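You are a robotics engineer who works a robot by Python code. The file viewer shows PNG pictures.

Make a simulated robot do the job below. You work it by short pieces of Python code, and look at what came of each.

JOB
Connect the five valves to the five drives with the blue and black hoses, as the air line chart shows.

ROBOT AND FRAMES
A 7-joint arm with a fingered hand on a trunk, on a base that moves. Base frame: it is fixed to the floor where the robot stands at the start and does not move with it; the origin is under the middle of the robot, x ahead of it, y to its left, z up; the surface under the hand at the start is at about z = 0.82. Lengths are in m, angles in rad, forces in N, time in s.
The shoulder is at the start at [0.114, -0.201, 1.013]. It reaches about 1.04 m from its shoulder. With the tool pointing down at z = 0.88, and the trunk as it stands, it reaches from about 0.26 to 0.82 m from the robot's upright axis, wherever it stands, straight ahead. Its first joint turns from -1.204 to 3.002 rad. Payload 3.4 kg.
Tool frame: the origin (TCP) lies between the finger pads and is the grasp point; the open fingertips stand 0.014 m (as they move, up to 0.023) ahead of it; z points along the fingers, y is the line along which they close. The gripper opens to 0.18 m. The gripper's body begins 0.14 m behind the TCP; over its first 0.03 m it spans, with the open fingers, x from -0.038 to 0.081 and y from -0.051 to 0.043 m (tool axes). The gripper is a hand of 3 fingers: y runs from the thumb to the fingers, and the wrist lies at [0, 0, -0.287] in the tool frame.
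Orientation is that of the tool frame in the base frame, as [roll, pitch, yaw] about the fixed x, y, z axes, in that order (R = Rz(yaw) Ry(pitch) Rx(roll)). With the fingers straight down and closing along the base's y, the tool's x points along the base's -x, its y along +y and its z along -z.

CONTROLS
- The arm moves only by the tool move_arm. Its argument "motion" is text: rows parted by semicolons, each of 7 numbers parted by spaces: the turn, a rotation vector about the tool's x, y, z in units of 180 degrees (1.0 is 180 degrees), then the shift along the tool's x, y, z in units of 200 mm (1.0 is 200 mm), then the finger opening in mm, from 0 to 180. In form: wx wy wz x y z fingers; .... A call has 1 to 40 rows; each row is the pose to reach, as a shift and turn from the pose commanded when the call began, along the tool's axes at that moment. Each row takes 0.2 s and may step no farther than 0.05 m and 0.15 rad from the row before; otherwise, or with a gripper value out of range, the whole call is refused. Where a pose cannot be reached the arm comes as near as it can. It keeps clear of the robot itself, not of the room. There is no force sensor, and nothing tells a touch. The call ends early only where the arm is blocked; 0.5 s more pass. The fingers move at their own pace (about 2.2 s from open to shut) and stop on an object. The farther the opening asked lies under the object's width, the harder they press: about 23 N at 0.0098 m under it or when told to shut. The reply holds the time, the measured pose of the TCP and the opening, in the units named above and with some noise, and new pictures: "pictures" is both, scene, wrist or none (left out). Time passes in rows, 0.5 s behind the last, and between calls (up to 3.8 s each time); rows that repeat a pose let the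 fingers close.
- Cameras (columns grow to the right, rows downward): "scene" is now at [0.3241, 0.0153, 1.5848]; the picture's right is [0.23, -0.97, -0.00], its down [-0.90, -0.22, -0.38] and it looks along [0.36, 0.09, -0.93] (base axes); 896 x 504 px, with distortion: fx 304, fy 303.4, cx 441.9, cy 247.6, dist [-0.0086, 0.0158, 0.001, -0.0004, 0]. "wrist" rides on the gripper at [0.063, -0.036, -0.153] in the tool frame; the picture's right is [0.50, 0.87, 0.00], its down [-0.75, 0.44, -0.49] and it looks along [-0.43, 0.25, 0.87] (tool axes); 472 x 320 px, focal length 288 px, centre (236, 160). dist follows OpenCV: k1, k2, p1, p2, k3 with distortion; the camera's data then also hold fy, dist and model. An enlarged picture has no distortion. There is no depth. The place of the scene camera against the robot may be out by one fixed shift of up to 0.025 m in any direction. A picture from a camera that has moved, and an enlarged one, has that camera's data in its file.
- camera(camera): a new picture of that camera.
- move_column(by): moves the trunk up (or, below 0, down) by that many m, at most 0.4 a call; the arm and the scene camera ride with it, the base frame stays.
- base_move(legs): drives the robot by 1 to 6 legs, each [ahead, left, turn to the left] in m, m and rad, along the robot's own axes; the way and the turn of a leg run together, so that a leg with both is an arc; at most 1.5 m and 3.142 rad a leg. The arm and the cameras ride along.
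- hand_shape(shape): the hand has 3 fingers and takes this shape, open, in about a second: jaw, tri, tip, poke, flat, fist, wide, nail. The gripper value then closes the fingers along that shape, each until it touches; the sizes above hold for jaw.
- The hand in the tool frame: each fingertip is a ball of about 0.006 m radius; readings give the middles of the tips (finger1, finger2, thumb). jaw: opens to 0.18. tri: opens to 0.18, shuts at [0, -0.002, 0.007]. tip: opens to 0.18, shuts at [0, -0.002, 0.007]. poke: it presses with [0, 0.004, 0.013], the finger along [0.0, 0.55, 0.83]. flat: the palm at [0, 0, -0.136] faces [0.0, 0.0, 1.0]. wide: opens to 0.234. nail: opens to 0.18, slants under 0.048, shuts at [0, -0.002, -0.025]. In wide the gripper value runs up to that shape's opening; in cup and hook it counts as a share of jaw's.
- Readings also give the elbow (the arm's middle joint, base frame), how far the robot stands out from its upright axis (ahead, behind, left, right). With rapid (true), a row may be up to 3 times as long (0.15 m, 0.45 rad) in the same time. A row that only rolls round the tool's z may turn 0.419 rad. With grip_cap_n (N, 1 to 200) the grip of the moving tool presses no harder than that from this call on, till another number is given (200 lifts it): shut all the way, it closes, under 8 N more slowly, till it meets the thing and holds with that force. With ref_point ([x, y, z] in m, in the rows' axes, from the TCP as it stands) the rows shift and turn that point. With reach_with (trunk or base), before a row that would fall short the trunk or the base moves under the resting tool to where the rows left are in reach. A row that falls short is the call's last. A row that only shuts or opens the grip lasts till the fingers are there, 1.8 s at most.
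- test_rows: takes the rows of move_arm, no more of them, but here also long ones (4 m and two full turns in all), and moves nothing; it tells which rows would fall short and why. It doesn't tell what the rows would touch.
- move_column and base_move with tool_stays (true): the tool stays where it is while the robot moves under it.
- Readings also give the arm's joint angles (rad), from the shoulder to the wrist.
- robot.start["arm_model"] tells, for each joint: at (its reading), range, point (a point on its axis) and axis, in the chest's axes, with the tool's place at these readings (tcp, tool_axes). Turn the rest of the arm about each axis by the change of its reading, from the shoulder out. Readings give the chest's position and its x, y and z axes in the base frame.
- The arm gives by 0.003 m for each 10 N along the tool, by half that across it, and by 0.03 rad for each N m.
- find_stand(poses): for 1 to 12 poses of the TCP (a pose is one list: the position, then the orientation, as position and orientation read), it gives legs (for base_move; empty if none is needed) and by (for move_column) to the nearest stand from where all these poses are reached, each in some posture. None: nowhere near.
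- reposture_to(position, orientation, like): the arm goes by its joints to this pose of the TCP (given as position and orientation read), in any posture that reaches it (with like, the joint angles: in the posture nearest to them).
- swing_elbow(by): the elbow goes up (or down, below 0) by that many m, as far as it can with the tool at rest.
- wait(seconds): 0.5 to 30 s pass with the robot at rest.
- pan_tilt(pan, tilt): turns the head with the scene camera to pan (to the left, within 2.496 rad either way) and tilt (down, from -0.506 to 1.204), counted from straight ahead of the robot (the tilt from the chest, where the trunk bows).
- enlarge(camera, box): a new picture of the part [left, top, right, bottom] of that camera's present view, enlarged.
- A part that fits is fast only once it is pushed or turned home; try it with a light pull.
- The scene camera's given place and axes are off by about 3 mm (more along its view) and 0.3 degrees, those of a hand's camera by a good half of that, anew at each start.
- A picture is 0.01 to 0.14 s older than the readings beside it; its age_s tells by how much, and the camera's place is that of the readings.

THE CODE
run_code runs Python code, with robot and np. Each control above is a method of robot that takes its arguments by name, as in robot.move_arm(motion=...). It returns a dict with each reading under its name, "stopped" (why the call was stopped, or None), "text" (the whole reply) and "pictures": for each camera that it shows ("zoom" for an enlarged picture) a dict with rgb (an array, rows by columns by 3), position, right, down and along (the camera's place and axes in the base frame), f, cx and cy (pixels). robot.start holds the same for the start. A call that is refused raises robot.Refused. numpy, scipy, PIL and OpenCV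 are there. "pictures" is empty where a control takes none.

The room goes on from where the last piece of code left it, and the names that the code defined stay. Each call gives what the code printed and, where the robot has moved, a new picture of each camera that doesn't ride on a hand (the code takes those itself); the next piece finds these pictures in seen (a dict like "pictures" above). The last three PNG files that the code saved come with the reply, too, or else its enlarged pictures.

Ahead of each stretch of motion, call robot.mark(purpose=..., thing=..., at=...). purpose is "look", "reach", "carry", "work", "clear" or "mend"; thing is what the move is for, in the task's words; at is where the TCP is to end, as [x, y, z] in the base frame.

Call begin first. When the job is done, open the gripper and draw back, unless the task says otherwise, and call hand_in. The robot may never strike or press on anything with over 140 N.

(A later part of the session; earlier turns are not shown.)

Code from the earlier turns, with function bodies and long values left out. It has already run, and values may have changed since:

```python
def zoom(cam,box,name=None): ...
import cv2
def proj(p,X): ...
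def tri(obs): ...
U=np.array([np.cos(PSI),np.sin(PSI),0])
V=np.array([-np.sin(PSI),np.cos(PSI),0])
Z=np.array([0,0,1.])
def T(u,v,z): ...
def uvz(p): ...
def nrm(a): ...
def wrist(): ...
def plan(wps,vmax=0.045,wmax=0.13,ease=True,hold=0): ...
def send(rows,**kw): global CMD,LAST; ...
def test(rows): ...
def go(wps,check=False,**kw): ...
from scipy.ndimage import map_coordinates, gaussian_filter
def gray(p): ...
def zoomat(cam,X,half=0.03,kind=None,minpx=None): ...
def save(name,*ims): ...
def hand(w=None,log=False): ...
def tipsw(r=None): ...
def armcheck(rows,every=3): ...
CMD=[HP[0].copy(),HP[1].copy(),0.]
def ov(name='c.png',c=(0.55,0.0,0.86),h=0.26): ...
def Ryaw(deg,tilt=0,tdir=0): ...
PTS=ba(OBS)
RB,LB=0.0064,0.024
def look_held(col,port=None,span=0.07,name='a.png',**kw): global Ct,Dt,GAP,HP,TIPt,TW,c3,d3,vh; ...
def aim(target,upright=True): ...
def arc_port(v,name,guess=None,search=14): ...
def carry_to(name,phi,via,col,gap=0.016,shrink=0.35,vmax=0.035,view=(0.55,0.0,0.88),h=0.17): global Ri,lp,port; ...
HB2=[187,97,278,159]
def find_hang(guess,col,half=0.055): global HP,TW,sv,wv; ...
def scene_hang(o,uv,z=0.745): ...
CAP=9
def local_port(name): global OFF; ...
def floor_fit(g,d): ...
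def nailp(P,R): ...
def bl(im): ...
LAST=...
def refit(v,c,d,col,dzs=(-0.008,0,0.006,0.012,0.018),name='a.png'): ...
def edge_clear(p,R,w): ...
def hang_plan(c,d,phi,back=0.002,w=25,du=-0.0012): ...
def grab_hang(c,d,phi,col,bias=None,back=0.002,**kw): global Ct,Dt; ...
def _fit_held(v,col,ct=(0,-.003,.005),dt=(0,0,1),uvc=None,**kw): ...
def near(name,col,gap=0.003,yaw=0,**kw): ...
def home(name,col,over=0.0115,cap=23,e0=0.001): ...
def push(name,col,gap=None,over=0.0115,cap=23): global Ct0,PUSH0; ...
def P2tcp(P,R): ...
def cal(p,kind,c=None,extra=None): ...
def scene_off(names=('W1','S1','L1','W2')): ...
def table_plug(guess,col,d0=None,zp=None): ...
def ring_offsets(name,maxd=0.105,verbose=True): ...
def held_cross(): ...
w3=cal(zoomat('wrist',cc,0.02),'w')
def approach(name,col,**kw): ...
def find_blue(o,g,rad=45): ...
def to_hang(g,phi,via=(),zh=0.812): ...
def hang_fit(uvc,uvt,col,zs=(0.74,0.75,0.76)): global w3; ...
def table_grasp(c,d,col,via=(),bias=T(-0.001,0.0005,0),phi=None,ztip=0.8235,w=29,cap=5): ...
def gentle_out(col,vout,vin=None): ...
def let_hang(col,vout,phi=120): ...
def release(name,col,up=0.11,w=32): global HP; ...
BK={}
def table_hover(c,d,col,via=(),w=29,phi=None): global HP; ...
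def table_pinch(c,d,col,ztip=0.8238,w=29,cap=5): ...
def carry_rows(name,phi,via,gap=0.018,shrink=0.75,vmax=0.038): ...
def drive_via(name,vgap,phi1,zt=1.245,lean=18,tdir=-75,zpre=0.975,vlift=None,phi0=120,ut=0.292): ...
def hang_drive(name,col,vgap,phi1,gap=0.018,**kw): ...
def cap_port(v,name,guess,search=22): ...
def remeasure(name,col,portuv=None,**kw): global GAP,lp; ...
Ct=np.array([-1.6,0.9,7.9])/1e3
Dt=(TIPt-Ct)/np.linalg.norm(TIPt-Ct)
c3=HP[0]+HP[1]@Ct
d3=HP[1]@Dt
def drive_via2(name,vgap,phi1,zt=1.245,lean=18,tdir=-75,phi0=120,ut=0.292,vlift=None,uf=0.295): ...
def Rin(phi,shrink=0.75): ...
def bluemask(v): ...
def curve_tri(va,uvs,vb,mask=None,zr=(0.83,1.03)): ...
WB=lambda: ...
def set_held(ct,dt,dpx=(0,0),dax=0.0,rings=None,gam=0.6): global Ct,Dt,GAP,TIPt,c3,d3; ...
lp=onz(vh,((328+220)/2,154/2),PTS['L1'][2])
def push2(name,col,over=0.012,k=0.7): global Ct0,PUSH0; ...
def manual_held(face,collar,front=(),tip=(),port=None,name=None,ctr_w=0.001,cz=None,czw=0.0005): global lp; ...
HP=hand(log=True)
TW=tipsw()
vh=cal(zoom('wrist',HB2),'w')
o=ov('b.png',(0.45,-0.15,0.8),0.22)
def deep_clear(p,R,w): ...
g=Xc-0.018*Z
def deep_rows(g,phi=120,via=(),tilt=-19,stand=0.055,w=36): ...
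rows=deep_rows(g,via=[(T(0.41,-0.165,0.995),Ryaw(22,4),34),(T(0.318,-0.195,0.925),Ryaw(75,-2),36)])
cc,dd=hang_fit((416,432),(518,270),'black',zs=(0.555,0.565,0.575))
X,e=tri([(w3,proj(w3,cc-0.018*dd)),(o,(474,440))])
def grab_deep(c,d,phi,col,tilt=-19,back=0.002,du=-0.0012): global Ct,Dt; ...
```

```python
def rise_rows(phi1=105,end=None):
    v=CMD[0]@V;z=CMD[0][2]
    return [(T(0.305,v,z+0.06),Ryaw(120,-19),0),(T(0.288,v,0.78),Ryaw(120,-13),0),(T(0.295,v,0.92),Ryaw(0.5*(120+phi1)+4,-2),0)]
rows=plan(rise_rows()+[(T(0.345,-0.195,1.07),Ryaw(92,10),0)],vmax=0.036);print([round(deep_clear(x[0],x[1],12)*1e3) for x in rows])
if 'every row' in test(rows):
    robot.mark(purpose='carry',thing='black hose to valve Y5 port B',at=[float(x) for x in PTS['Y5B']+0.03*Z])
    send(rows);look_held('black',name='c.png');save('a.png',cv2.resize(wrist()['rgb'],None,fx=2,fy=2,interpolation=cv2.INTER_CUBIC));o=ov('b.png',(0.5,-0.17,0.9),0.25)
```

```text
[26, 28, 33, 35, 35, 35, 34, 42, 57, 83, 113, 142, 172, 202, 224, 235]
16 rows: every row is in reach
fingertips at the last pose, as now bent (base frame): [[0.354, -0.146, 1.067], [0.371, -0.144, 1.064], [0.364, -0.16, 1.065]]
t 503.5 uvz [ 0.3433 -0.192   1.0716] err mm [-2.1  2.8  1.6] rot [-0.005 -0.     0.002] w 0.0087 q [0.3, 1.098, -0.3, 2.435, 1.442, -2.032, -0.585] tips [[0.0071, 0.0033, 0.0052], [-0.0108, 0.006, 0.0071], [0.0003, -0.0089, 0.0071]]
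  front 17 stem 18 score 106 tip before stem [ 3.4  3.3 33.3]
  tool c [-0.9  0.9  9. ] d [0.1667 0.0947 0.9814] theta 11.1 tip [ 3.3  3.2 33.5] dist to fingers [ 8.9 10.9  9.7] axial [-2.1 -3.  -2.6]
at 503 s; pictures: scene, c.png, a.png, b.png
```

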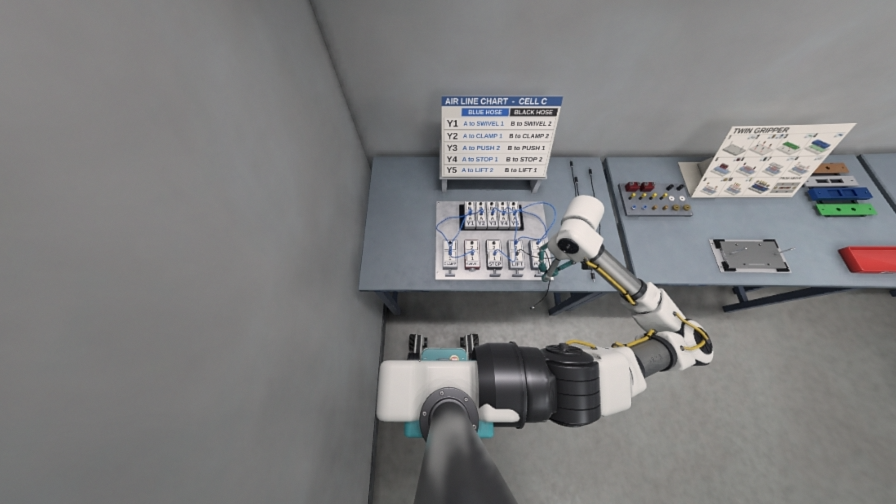

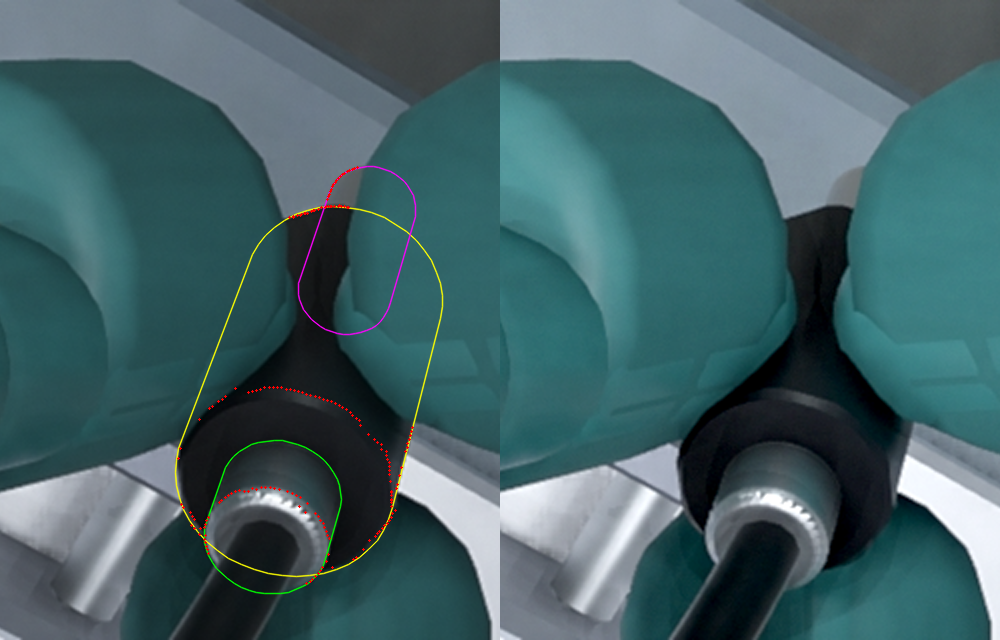

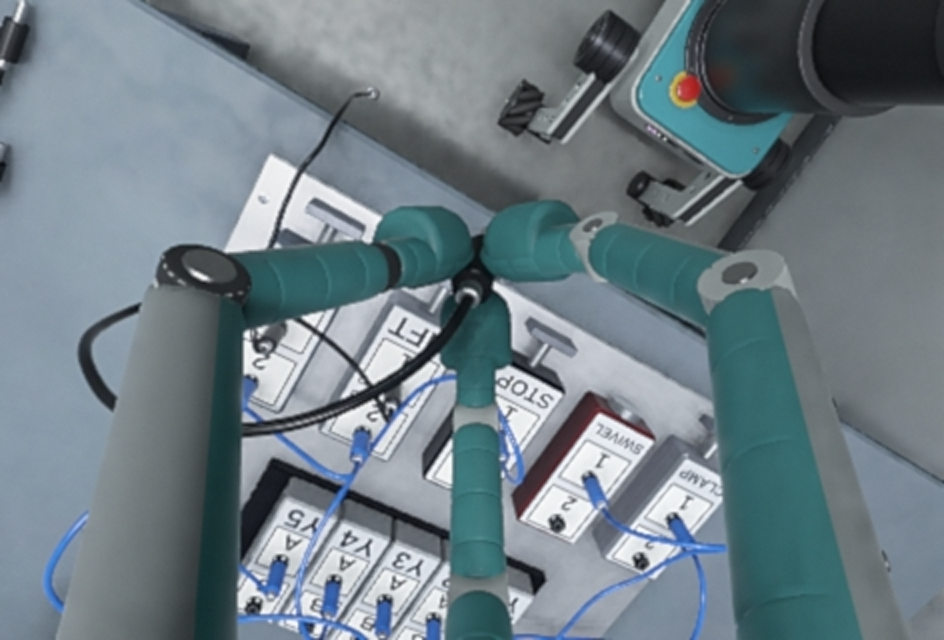

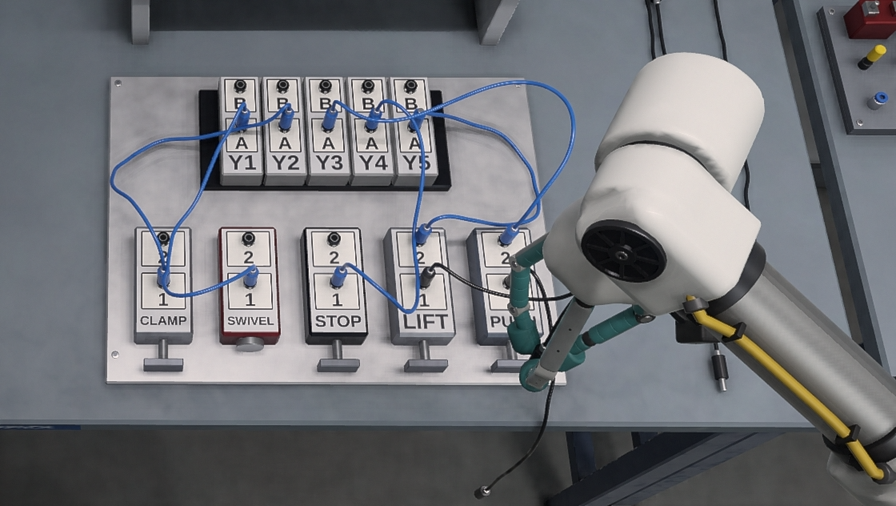

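```python
zw=cal(zoom('wrist',[100,240,218,320]),'w');zs=cal(zoomat('scene',T(0.66,-0.13,0.92),0.075),'s')
save('a.png',cv2.resize(zw['rgb'],None,fx=2,fy=2,interpolation=cv2.INTER_CUBIC));save('b.png',zs['rgb']);print(uvz(zw['position']))
```

```text
[ 0.311  -0.2316  1.2346]
at 503 s; pictures: a.png, b.png
```

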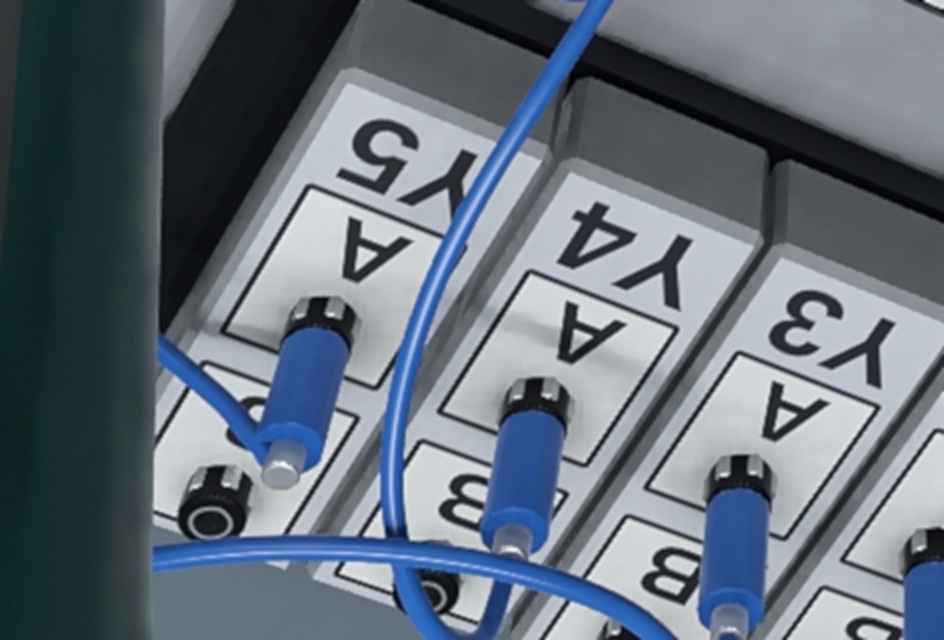

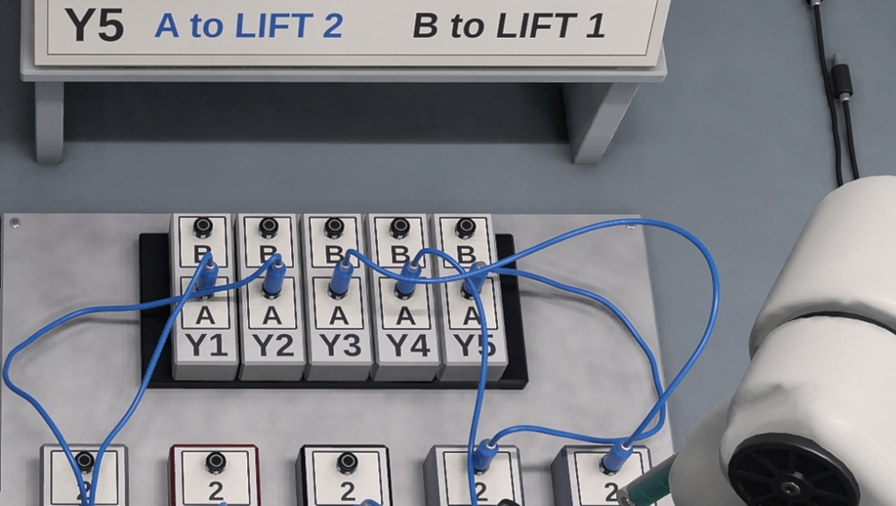

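```python
_=curve_tri(zw,[(80,280),(110,276),(150,273),(230,279),(290,297),(320,312)],zs,zr=(0.88,1.03))
print();_=curve_tri(zw,[(280,35),(240,100),(208,160),(197,220),(202,285),(215,312)],zs,zr=(0.88,1.03))
print();_=curve_tri(zw,[(85,176),(105,195),(122,215)],zs,zr=(0.86,1.0))
```

```text
(80, 280) [(np.float64(0.649), np.float64(-0.172), np.float64(0.94)), (np.float64(0.608), np.float64(-0.18), np.float64(0.976))]
(110, 276) [(np.float64(0.646), np.float64(-0.164), np.float64(0.937)), (np.float64(0.626), np.float64(-0.168), np.float64(0.955))]
(150, 273) [(np.float64(0.639), np.float64(-0.153), np.float64(0.937))]
(230, 279) [(np.float64(0.672), np.float64(-0.115), np.float64(0.898)), (np.float64(0.634), np.float64(-0.127), np.float64(0.933)), (np.float64(0.613), np.float64(-0.134), np.float64(0.953))]
(290, 297) [(np.float64(0.639), np.float64(-0.103), np.float64(0.928)), (np.float64(0.571), np.float64(-0.129), np.float64(0.991))]
(320, 312) [(np.float64(0.633), np.float64(-0.094), np.float64(0.935)), (np.float64(0.557), np.float64(-0.126), np.float64(1.005))]

(280, 35) [(np.float64(0.567), np.float64(-0.148), np.float64(0.894)), (np.float64(0.505), np.float64(-0.168), np.float64(0.975))]
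(240, 100) [(np.float64(0.589), np.float64(-0.151), np.float64(0.905))]
(208, 160) [(np.float64(0.612), np.float64(-0.15), np.float64(0.911))]
(197, 220) [(np.float64(0.657), np.float64(-0.137), np.float64(0.892)), (np.float64(0.632), np.float64(-0.144), np.float64(0.917))]
(202, 285) [(np.float64(0.647), np.float64(-0.133), np.float64(0.928))]
(215, 312) [(np.float64(0.637), np.float64(-0.129), np.float64(0.945))]

(85, 176) [(np.float64(0.684), np.float64(-0.178), np.float64(0.864)), (np.float64(0.671), np.float64(-0.179), np.float64(0.877))]
(105, 195) [(np.float64(0.669), np.float64(-0.17), np.float64(0.884))]
(122, 215) [(np.float64(0.661), np.float64(-0.163), np.float64(0.898))]
at 503 s; pictures: none, as the robot has not moved
```

```python
via=[(T(0.48,-0.165,1.105),Ryaw(58,8,30)),(T(0.62,-0.153,1.055),Ryaw(32,9,90)),(T(0.699,-0.154,0.99),None)]
rows=carry_rows('Y5B',30,via,gap=0.016,shrink=0.85,vmax=0.036);armcheck(rows,3)
r=carry_to('Y5B',30,via,'black',gap=0.016,shrink=0.85,vmax=0.036,view=(0.6,-0.2,0.9),h=0.2)
```

```text
0 tcp [ 0.36 -0.19  1.08] wrist [ 0.41 -0.19  1.36] elbow [ 0.13 -0.43  1.3 ] [ 0.6  1.2 -0.6  2.4  1.5 -1.9 -0.5] 0.0 0.13
   3 tcp [ 0.44 -0.17  1.1 ] wrist [ 0.48 -0.16  1.39] elbow [ 0.21 -0.41  1.34] [ 1.1  1.1 -1.1  2.2  1.5 -1.8 -0.1] 0.0 0.17
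   6 tcp [ 0.54 -0.16  1.09] wrist [ 0.56 -0.13  1.38] elbow [ 0.28 -0.37  1.37] [ 1.4  0.9 -1.5  1.9  1.5 -1.7  0.2] 0.0 0.3
   9 tcp [ 0.64 -0.15  1.04] wrist [ 0.64 -0.11  1.33] elbow [ 0.33 -0.31  1.37] [ 1.4  0.7 -1.6  1.6  1.4 -1.6  0.3] 0.0 0.45
   12 tcp [ 0.71 -0.15  0.97] wrist [ 0.7  -0.11  1.25] elbow [ 0.37 -0.24  1.34] [ 1.4  0.5 -1.7  1.2  1.4 -1.4  0.2] 0.0 0.61
   14 tcp [ 0.71 -0.15  0.93] wrist [ 0.71 -0.1   1.21] elbow [ 0.38 -0.22  1.32] [ 1.3  0.5 -1.7  1.   1.4 -1.3  0.1] 0.0 0.67
15 rows: every row is in reach
fingertips at the last pose, as now bent (base frame): [[0.72, -0.058, 0.923], [0.733, -0.071, 0.924], [0.714, -0.071, 0.924]]
t 507.6 uvz [ 0.7085 -0.1511  0.9303] err mm [-1.1  0.6  2. ] rot [-0.001 -0.002  0.003] w 0.0078 q [1.122, 0.475, -1.307, 1.082, 1.052, -1.517, 0.077] tips [[0.007, 0.0055, 0.0077], [-0.0108, 0.006, 0.0071], [-0.0002, -0.0078, 0.0062]]
  front 20 stem 70 score 56 tip before stem [11.6 -2.2 34.7]
  tool c [ 1.6  0.1 11.9] d [ 0.4162 -0.0944  0.9044] theta 25.3 tip [12.  -2.3 34.5] dist to fingers [ 8.5 10.5  8.5] axial [ -2.1 -10.1  -5.2]
  tip-port uvz mm [-6.2  4.8 15.8] tilt [-0.289  0.159] hand-cmd [-0.8 -0.7  1.3]
  rings {'Y5B': [0.79, -0.88], 'Y4B': [0.72, -0.7], 'Y3B': [0.38, -0.49]}
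at 508 s; pictures: scene, a.png, b.png
```

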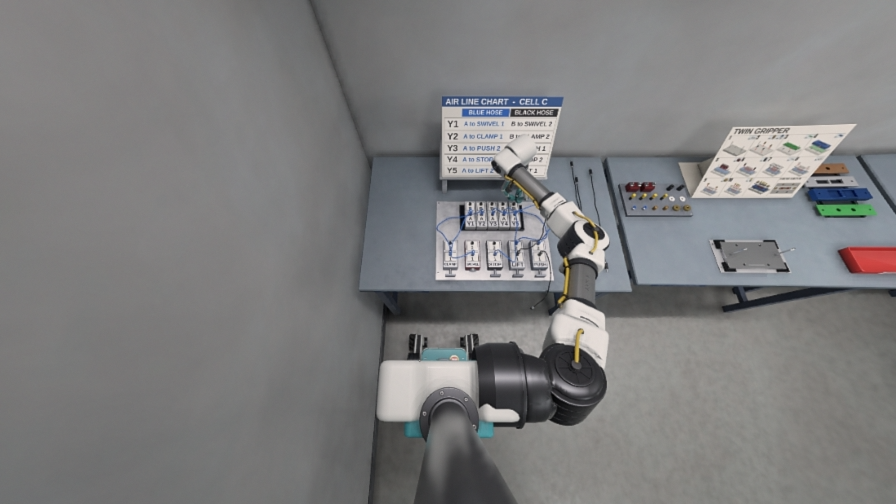

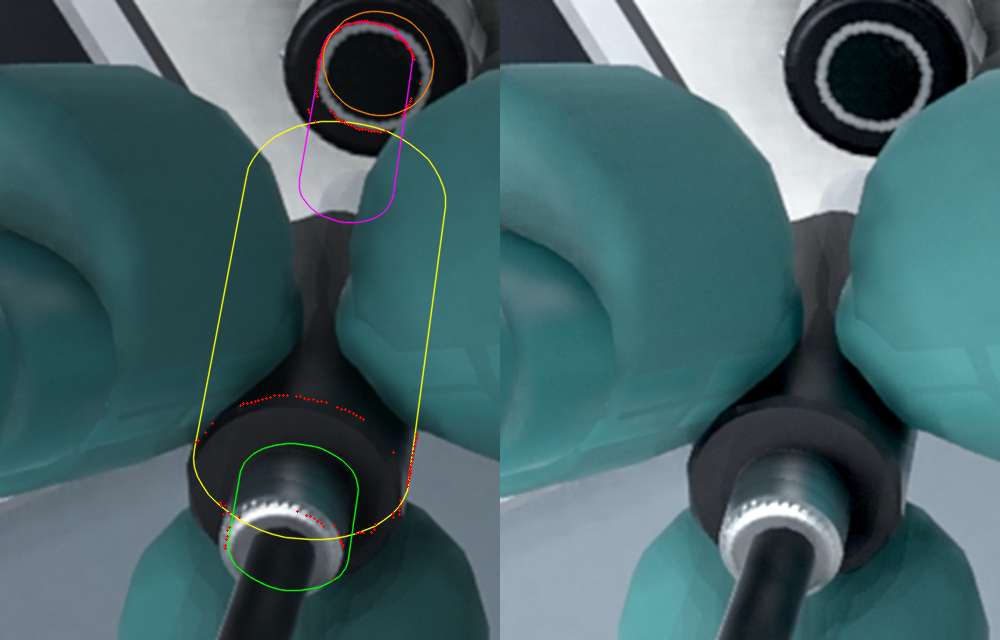

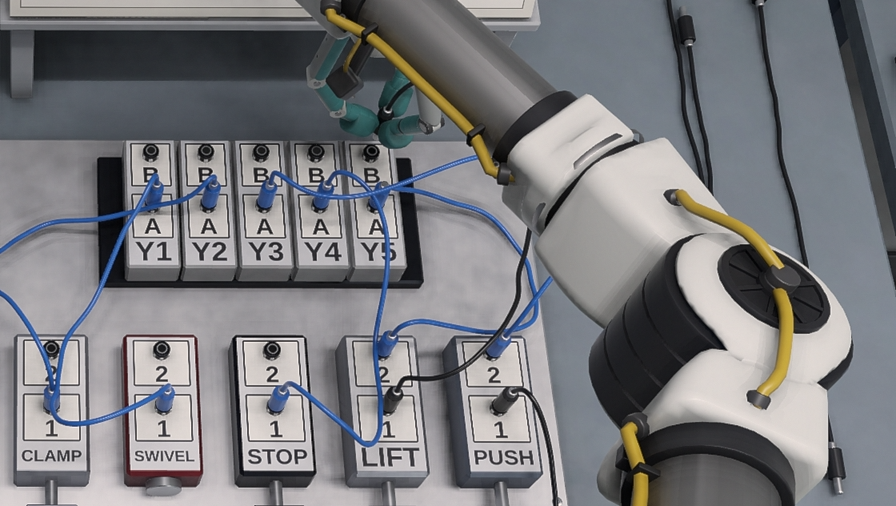

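```python
Ct=np.array([-0.9,0.9,9.0])/1e3;Dt=nrm([0.1667,0.0947,0.9814])
manual_held((296,485),(281,547),front=[(335,210),(298,218),(187,470),(410,450)],tip=[(358,169),(335,178),(323,200)],port=(374,77),name='Y5B',cz=0.0093);print(uvz(lp-PTS['Y5B'])*1e3)
```

```text
res [-1.3  1.7 -0.5 -1.6 -0.8 -1.2 -0.2 -2.5  0.6  0.6 -0.7 -0.1 -0.6  0.   0.8  0.1  0.1]
c [-1.   1.4  9.7] tip [ 2.6  3.2 34.4] gap [ 2.51  0.25 16.84] tilt [-0.007 -0.004]
[ 0.7975 -0.7488  0.    ]
at 508 s; pictures: a.png
```

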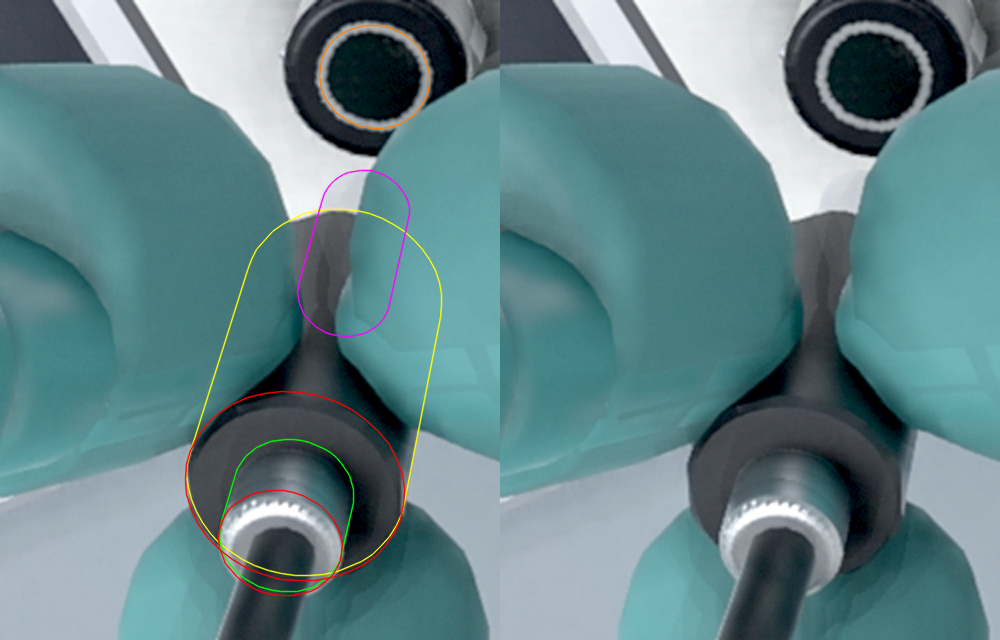

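```python
def track(ref,cur,ctr,half=(62,58)):
    """shift (2x px) of the plug's back between two held pictures"""
    a=gaussian_filter(gray(ref),0.8);b=gaussian_filter(gray(cur),0.8);G=lambda g:np.log1p(np.hypot(*np.gradient(np.log(g+12)))*25).astype(np.float32)
    A,B=G(a),G(b);x,y=int(ctr[0]),int(ctr[1]);hx,hy=half;y1=min(y+hy,A.shape[0]-16);t=A[y-hy+8:y1,x-hx:x+hx];Bp=cv2.copyMakeBorder(B,0,10,0,0,cv2.BORDER_REPLICATE);s=Bp[y-hy+8-20:y1+20,x-hx-20:x+hx+20]
    m=cv2.matchTemplate(s,t,cv2.TM_CCOEFF_NORMED);j,i=np.unravel_index(m.argmax(),m.shape);return 2*np.array([i-20.,j-20.]),m.max()
def relook(name,search=6):
    global HP,TW,vh,lp
    ref=vh;ctr=proj(vh,c3-LB/2*d3);HP=hand(log=True);TW=tipsw();vh=cal(zoom('wrist',HB2),'w');sh,q=track(ref,vh,ctr);print('  shift px',sh,round(float(q),2))
    l1=local_port(name);lp=arc_port(vh,name,l1,search=search);print('  port px',np.round(proj(vh,lp)*2+.5-[220,0]));set_held(Ct,Dt,sh if q>0.5 else (0,0))
def near2(name,gap=0.003):
    p,R=aim(lp+gap*Z);go([(p,R,0)],vmax=0.01);relook(name)
near2('Y5B')
```

```text
t 508.4 uvz [ 0.705  -0.1513  0.9162] err mm [-1.9  0.7  1.7] rot [-0.006  0.004  0.003] w 0.008 q [1.103, 0.471, -1.311, 1.072, 1.042, -1.494, 0.077] tips [[0.007, 0.0055, 0.0077], [-0.0108, 0.006, 0.0071], [-0.0002, -0.0078, 0.0062]]
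  shift px [ 2. -2.] 0.86
  rings {'Y4B': [0.47, 0.65], 'Y3B': [0.27, 0.58]}
  arc Y5B [-0.18  0.14  0.  ] q 32
  port px [371. 184.]
c [-0.9  1.4  9.8] tip [ 2.7  3.2 34.4] gap [0.08 0.09 3.03] tilt [-0.005 -0.003]
at 508 s; pictures: scene, a.png
```

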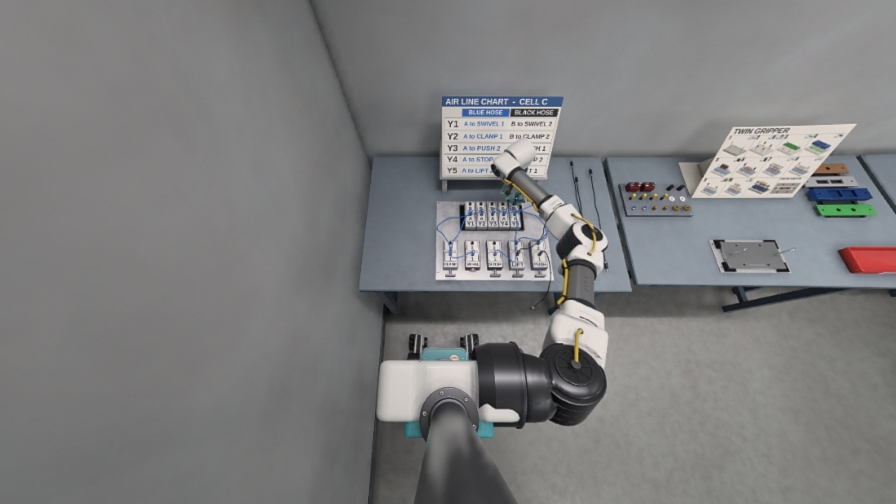

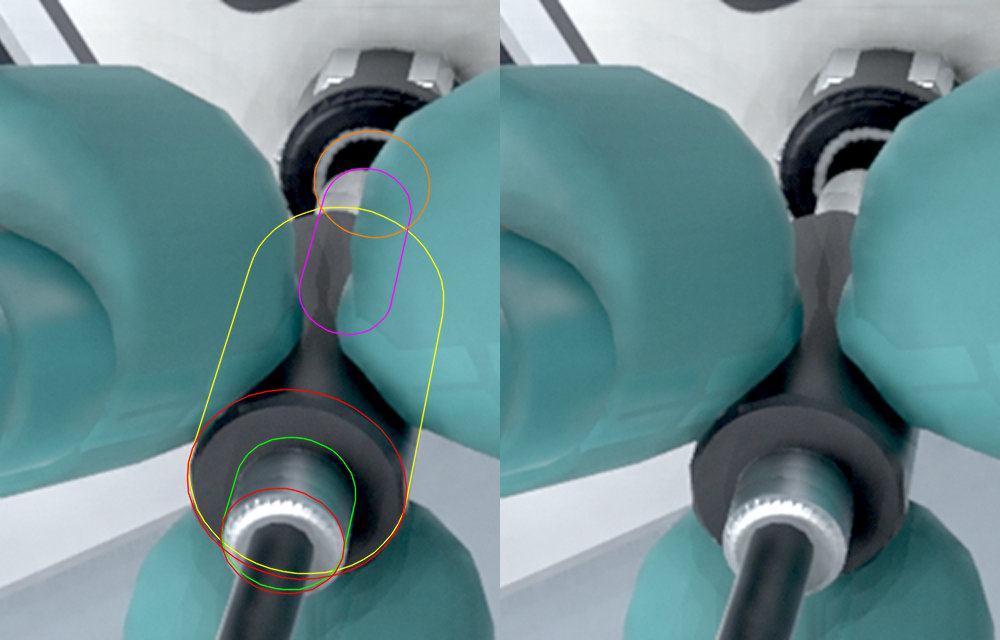

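```python
push2('Y5B','black')
```

```text
t 509.5 uvz [ 0.7056 -0.1516  0.9061] err mm [-1.1  0.6  2.7] rot [-0.008  0.003  0.003] w 0.008 q [1.094, 0.461, -1.312, 1.051, 1.035, -1.478, 0.072] tips [[0.007, 0.0055, 0.0077], [-0.0108, 0.006, 0.0071], [-0.0002, -0.0078, 0.0062]]
  blocked by mm 1.8
t 510.7 uvz [ 0.7055 -0.1512  0.898 ] err mm [-1.3  0.9 11.6] rot [-0.008 -0.001  0.002] w 0.0107 q [1.086, 0.44, -1.316, 1.007, 1.028, -1.454, 0.054] tips [[0.0049, 0.0037, 0.0044], [-0.0111, 0.005, 0.0065], [0.0007, -0.0072, 0.0054]]
  push mm 9.6 hand travel past entry 15.4
at 511 s; pictures: scene, b.png, a.png
```

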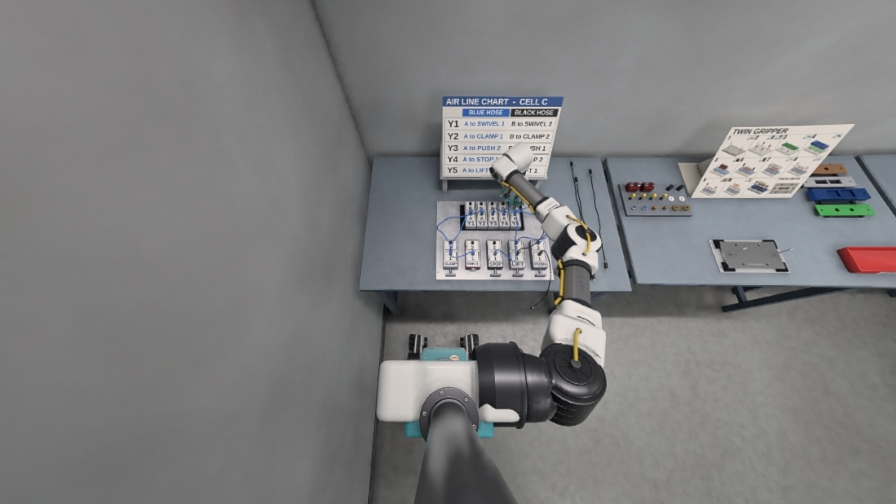

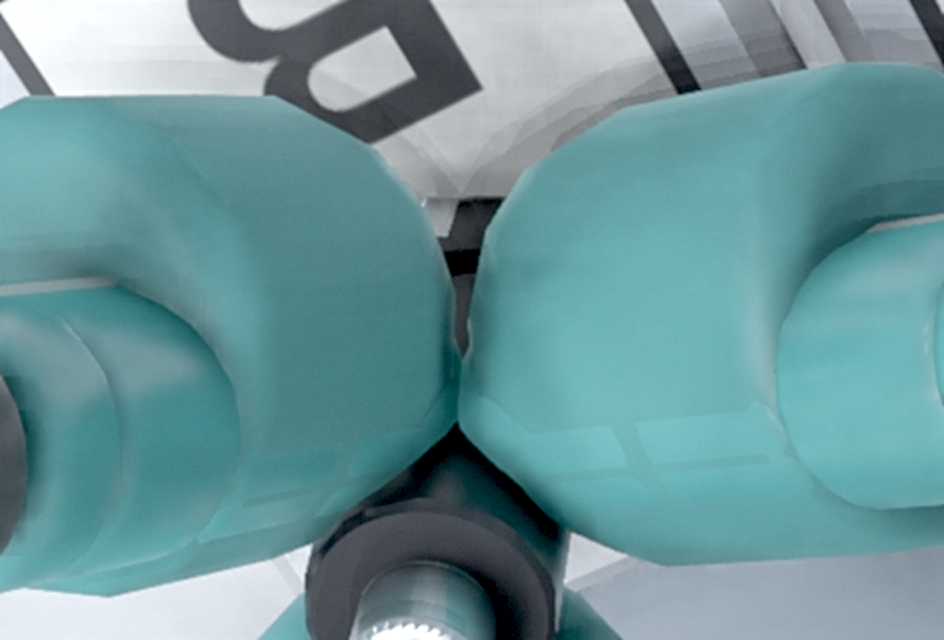

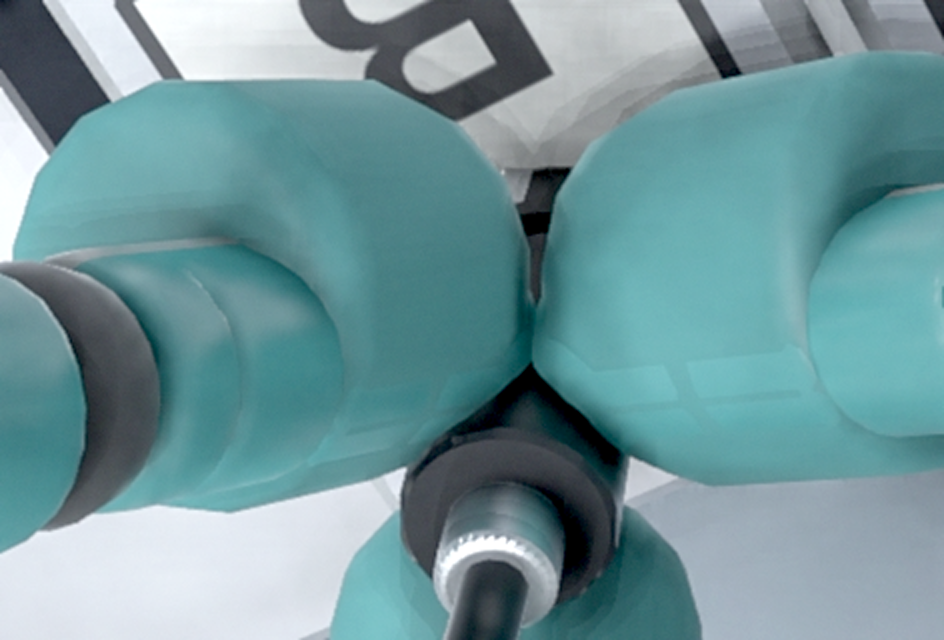

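```python
release('Y5B','black',up=0.13)
z=zoomat('wrist',PTS['Y5A']+0.025*Z,0.03);save('b.png',cv2.resize(z['rgb'],None,fx=2,fy=2,interpolation=cv2.INTER_CUBIC));ZY5=cal(z,'w');o=ov('c.png',(0.6,-0.2,0.9),0.2)
```

```text
t 512.7 uvz [ 0.7079 -0.1509  1.0187] err mm [1.1 1.5 2.3] rot [-0.006  0.004 -0.   ] w 0.032 q [1.208, 0.536, -1.25, 1.23, 1.094, -1.679, 0.113] tips [[0.0187, 0.0109, 0.007], [-0.0204, 0.0113, 0.0071], [0.0006, -0.0221, 0.0076]]
at 513 s; pictures: scene, a.png, b.png, c.png
```

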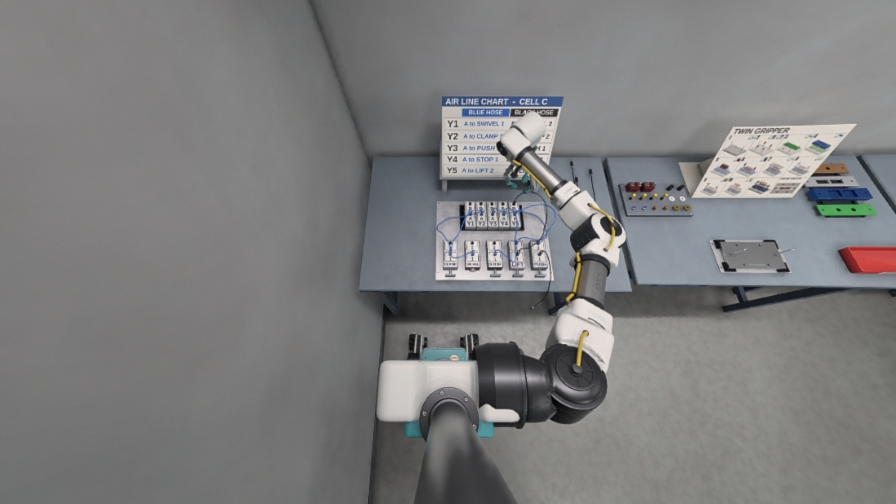

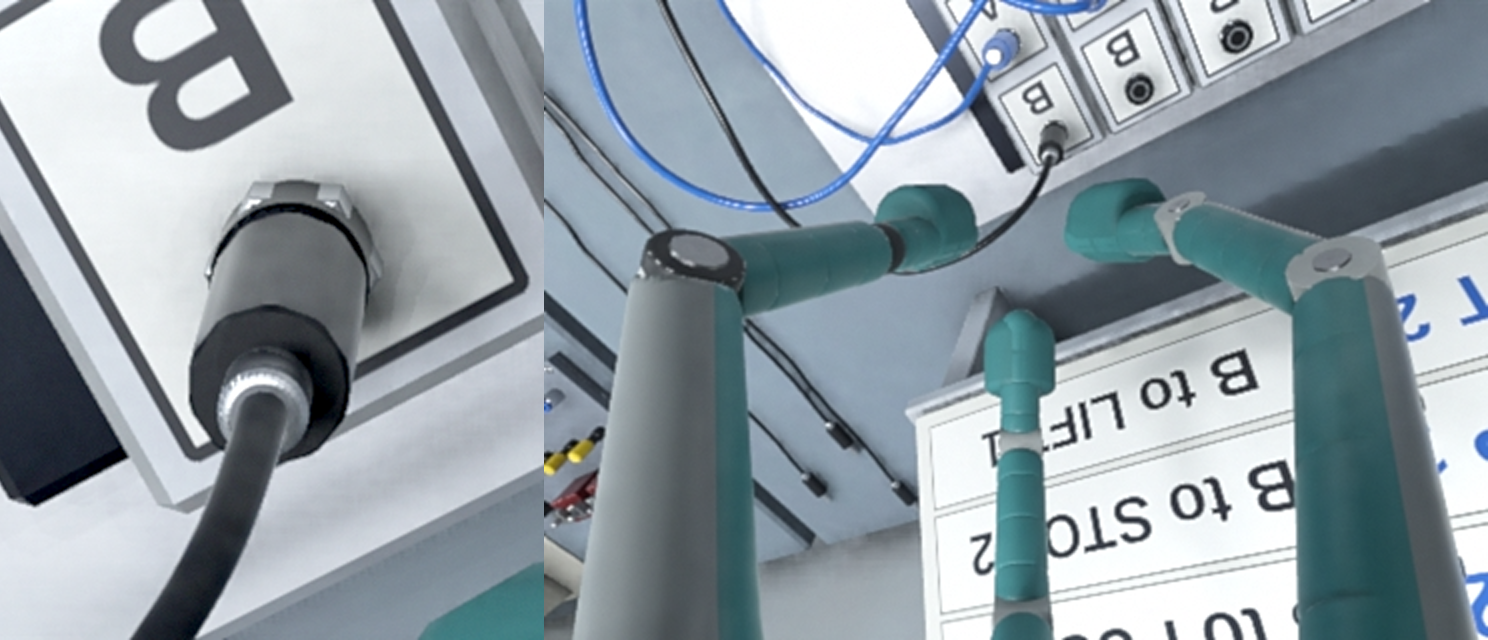

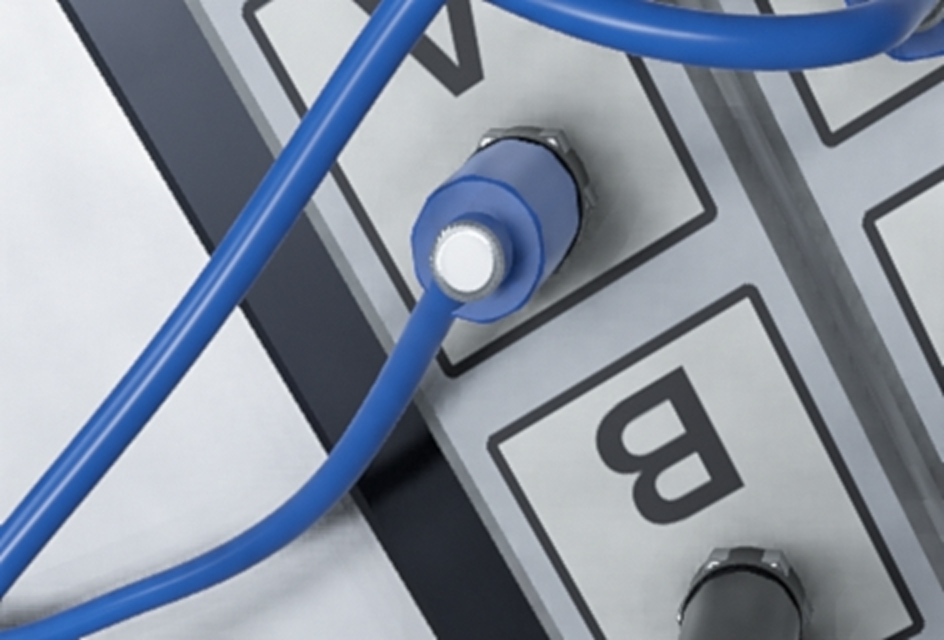

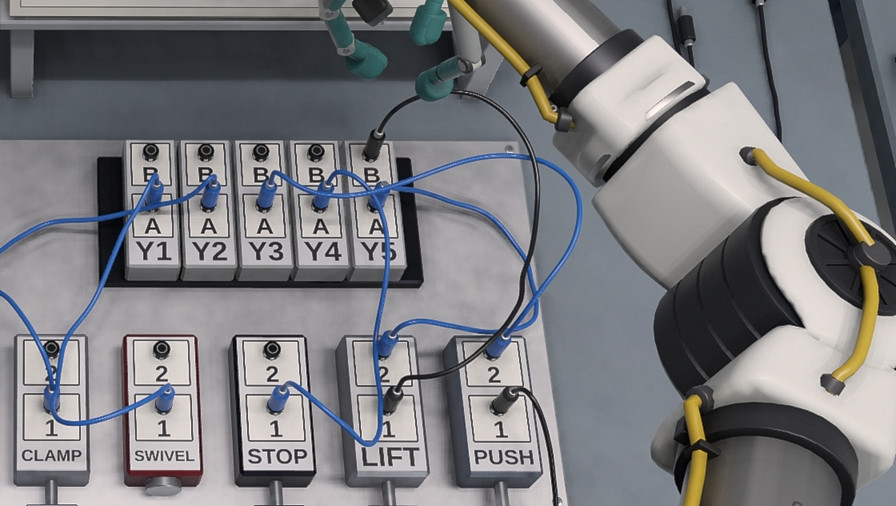

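```python
zw=cal(zoom('wrist',[0,0,280,190]),'w');zs=cal(zoomat('scene',T(0.66,-0.22,0.9),0.07),'s');print(uvz(zw['position']))
save('a.png',cv2.resize(zw['rgb'],None,fx=2,fy=2,interpolation=cv2.INTER_CUBIC));save('b.png',zs['rgb'])
```

```text
[ 0.6427 -0.0911  1.1667]
at 513 s; pictures: a.png, b.png
```

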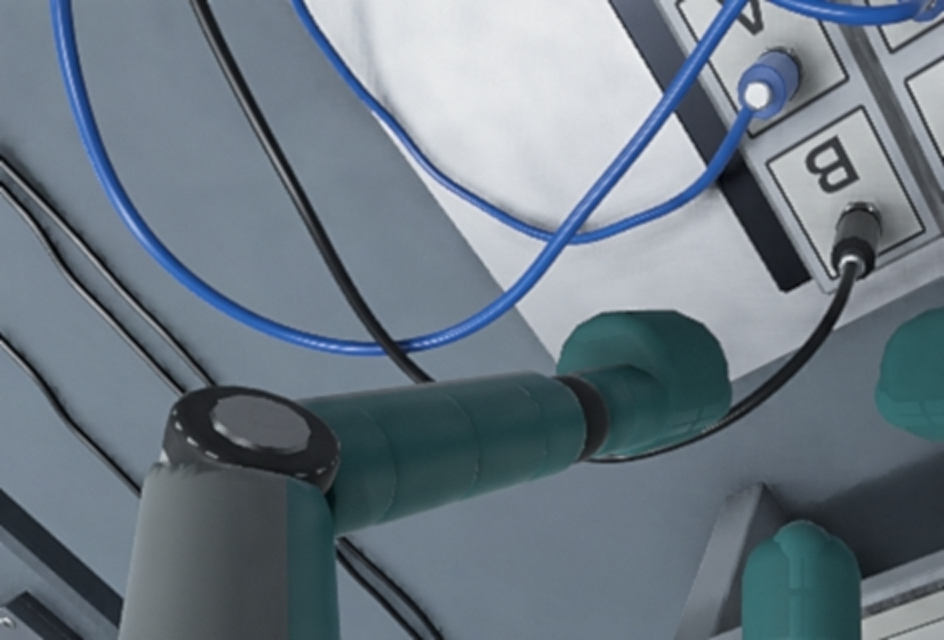

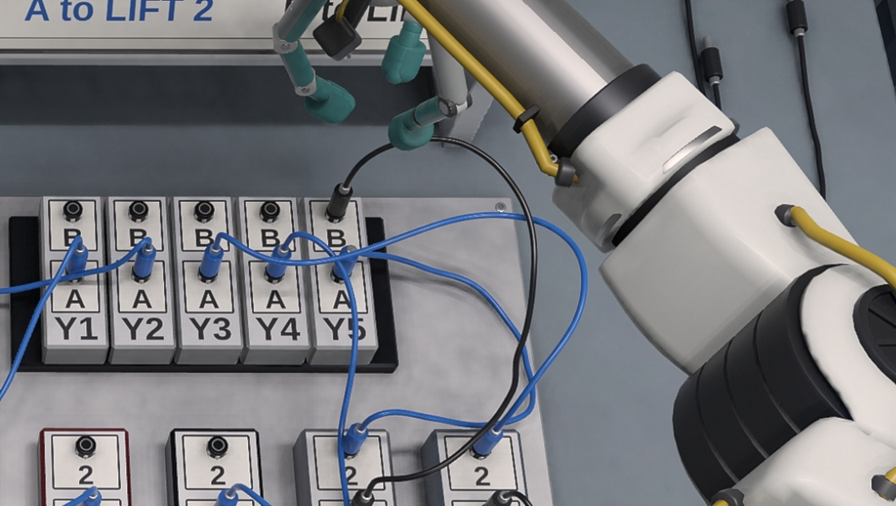

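```python
h2=lambda L:[(x/2,y/2) for x,y in L]
print('Y5A hose');_=curve_tri(zw,h2([(745,118),(730,148),(708,180),(670,207),(620,230),(530,230),(480,205),(430,168),(380,112),(320,42)]),zs,zr=(0.82,0.93))
print('Y3A hose');_=curve_tri(zw,h2([(730,15),(680,88),(630,157),(590,207),(520,290),(450,335),(330,345),(200,290),(110,180),(68,50)]),zs,zr=(0.89,1.0))
x=zs['rgb'].astype(float);bm=(x.max(2)<55)
print('black');_=curve_tri(zw,h2([(840,297),(800,355),(740,410),(410,370),(340,280),(260,125)]),zs,mask=bm,zr=(0.89,1.02))
```

```text
Y5A hose
(372.5, 59.0) [(np.float64(0.663), np.float64(-0.163), np.float64(0.896))]
(365.0, 74.0) [(np.float64(0.668), np.float64(-0.173), np.float64(0.888))]
(354.0, 90.0) [(np.float64(0.675), np.float64(-0.189), np.float64(0.87)), (np.float64(0.672), np.float64(-0.181), np.float64(0.893))]
(335.0, 103.5) [(np.float64(0.677), np.float64(-0.209), np.float64(0.856)), (np.float64(0.672), np.float64(-0.191), np.float64(0.903))]
(310.0, 115.0) [(np.float64(0.677), np.float64(-0.235), np.float64(0.841)), (np.float64(0.669), np.float64(-0.201), np.float64(0.918))]
(265.0, 115.0) [(np.float64(0.662), np.float64(-0.267), np.float64(0.835))]
(240.0, 102.5) [(np.float64(0.646), np.float64(-0.277), np.float64(0.836))]
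(215.0, 84.0) [(np.float64(0.627), np.float64(-0.293), np.float64(0.823)), (np.float64(0.629), np.float64(-0.271), np.float64(0.86))]
(190.0, 56.0) [(np.float64(0.605), np.float64(-0.29), np.float64(0.833)), (np.float64(0.614), np.float64(-0.242), np.float64(0.913)), (np.float64(0.615), np.float64(-0.237), np.float64(0.922))]
(160.0, 21.0) [(np.float64(0.581), np.float64(-0.285), np.float64(0.846))]
Y3A hose
(365.0, 7.5) [(np.float64(0.641), np.float64(-0.149), np.float64(0.913))]
(340.0, 44.0) [(np.float64(0.648), np.float64(-0.167), np.float64(0.919)), (np.float64(0.648), np.float64(-0.163), np.float64(0.931))]
(315.0, 78.5) [(np.float64(0.656), np.float64(-0.197), np.float64(0.895)), (np.float64(0.654), np.float64(-0.182), np.float64(0.933))]
(295.0, 103.5) [(np.float64(0.659), np.float64(-0.196), np.float64(0.936))]
(260.0, 145.0) [(np.float64(0.667), np.float64(-0.225), np.float64(0.937))]
(225.0, 167.5) [(np.float64(0.667), np.float64(-0.25), np.float64(0.939))]
(165.0, 172.5) [(np.float64(0.654), np.float64(-0.288), np.float64(0.933))]
(100.0, 145.0) [(np.float64(0.627), np.float64(-0.283), np.float64(0.962)), (np.float64(0.629), np.float64(-0.258), np.float64(0.989))]
(55.0, 90.0) [(np.float64(0.598), np.float64(-0.284), np.float64(0.959))]
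(34.0, 25.0) [(np.float64(0.573), np.float64(-0.274), np.float64(0.953))]
black
(420.0, 148.5) [(np.float64(0.71), np.float64(-0.156), np.float64(0.924))]
(400.0, 177.5) [(np.float64(0.714), np.float64(-0.168), np.float64(0.942)), (np.float64(0.69), np.float64(-0.142), np.float64(1.018))]
(370.0, 205.0) [(np.float64(0.695), np.float64(-0.158), np.float64(1.014))]
(205.0, 185.0) [(np.float64(0.667), np.float64(-0.252), np.float64(0.959))]
(170.0, 140.0) [(np.float64(0.642), np.float64(-0.266), np.float64(0.94)), (np.float64(0.642), np.float64(-0.261), np.float64(0.946))]
(130.0, 62.5) [(np.float64(0.603), np.float64(-0.259), np.float64(0.934))]
at 513 s; pictures: none, as the robot has not moved
```

```python
c,d=BK[4];c=c-0.0005*V+T(0.001,-0.001,0)
res=table_hover(c,d,'black',via=[(T(0.62,-0.23,1.04),Ryaw(50,5,90),30),(T(0.47,-0.40,1.0),Ryaw(78,0),29)])
if res: c,d=res
```

```text
15 rows: every row is in reach
fingertips at the last pose, as now bent (base frame): [[0.439, -0.391, 0.859], [0.478, -0.388, 0.859], [0.461, -0.422, 0.859]]
t 516.3 uvz [ 0.4072 -0.4505  0.8671] err mm [-2.5  2.   4.6] rot [-0.006  0.002 -0.004] w 0.0295 q [0.684, 1.429, -1.285, 1.703, 1.342, -1.007, -1.192] tips [[0.0168, 0.0097, 0.007], [-0.0177, 0.0099, 0.0078], [-0.0007, -0.0215, 0.0072]]
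fit {'body': 102, 'collar': 27, 'stem': 135} score 223.0 c [ 0.4092 -0.4572  0.8264] d [-1.      0.0098  0.0008]
shift mm [-0.1 -0.9 -0. ] hand bias [-1.7  0.4  3.7]
at 516 s; pictures: scene, a.png
```

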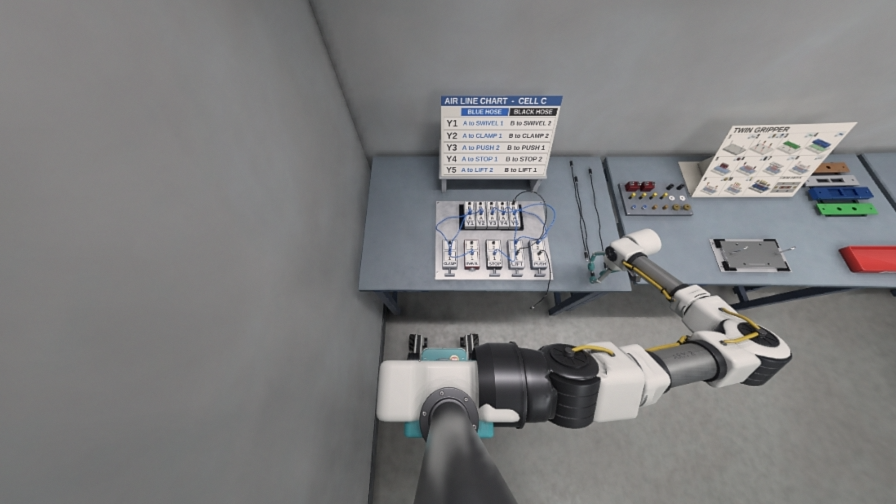

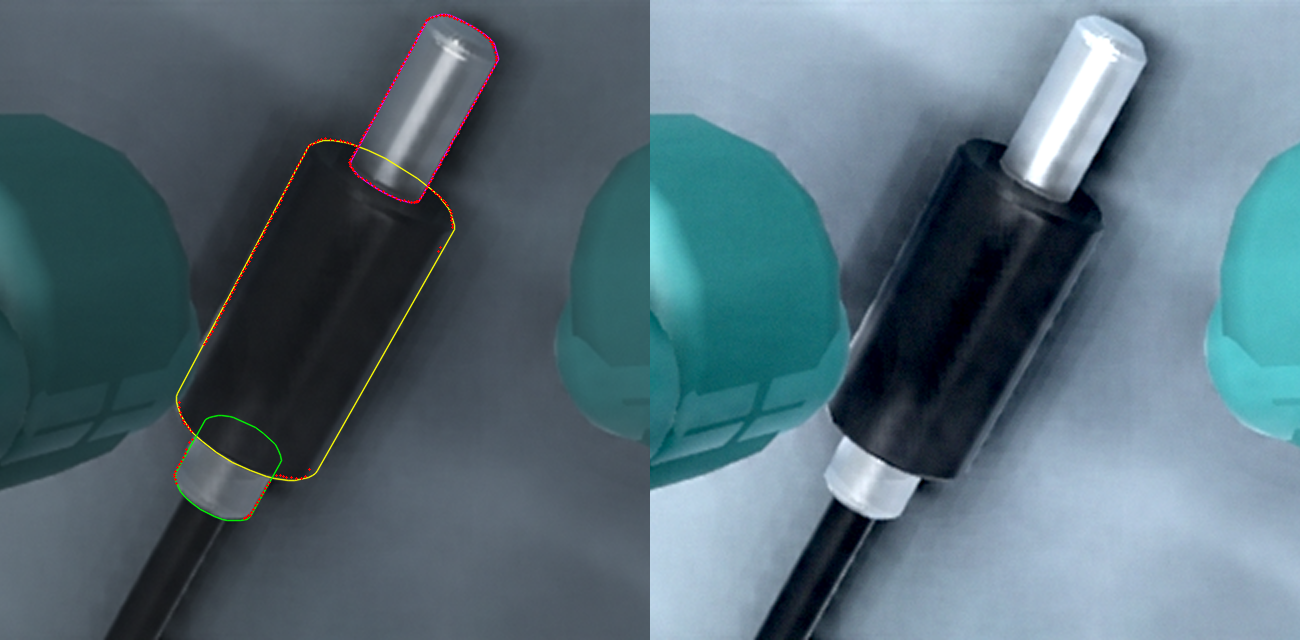

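```python
HP=hand();bz=(HP[0]-CMD[0])[2];print(uvz(HP[0]-CMD[0])*1e3)
table_pinch(c+0.001*U,d,'black',ztip=0.8238-max(0,bz-0.002)*0.7)
```

```text
[-1.7296  0.411   3.7019]
5 rows: every row is in reach
fingertips at the last pose, as now bent (base frame): [[0.443, -0.393, 0.827], [0.479, -0.389, 0.827], [0.464, -0.422, 0.827]]
t 518.6 uvz [ 0.4098 -0.4539  0.8334] err mm [-2.  -0.1  2.8] rot [-0.003  0.004 -0.003] w 0.0134 q [0.7, 1.37, -1.354, 1.616, 1.337, -0.949, -1.25] tips [[0.0062, 0.0057, 0.0068], [-0.0056, 0.0043, 0.0053], [0.0001, -0.0123, 0.0068]]
   tips uvz [[404.4, -447.7, 827.7], [416.2, -449.2, 829.2], [410.3, -465.7, 827.7]]
   plug [ 410.2 -457.2  826.4]
at 519 s; pictures: scene, a.png
```

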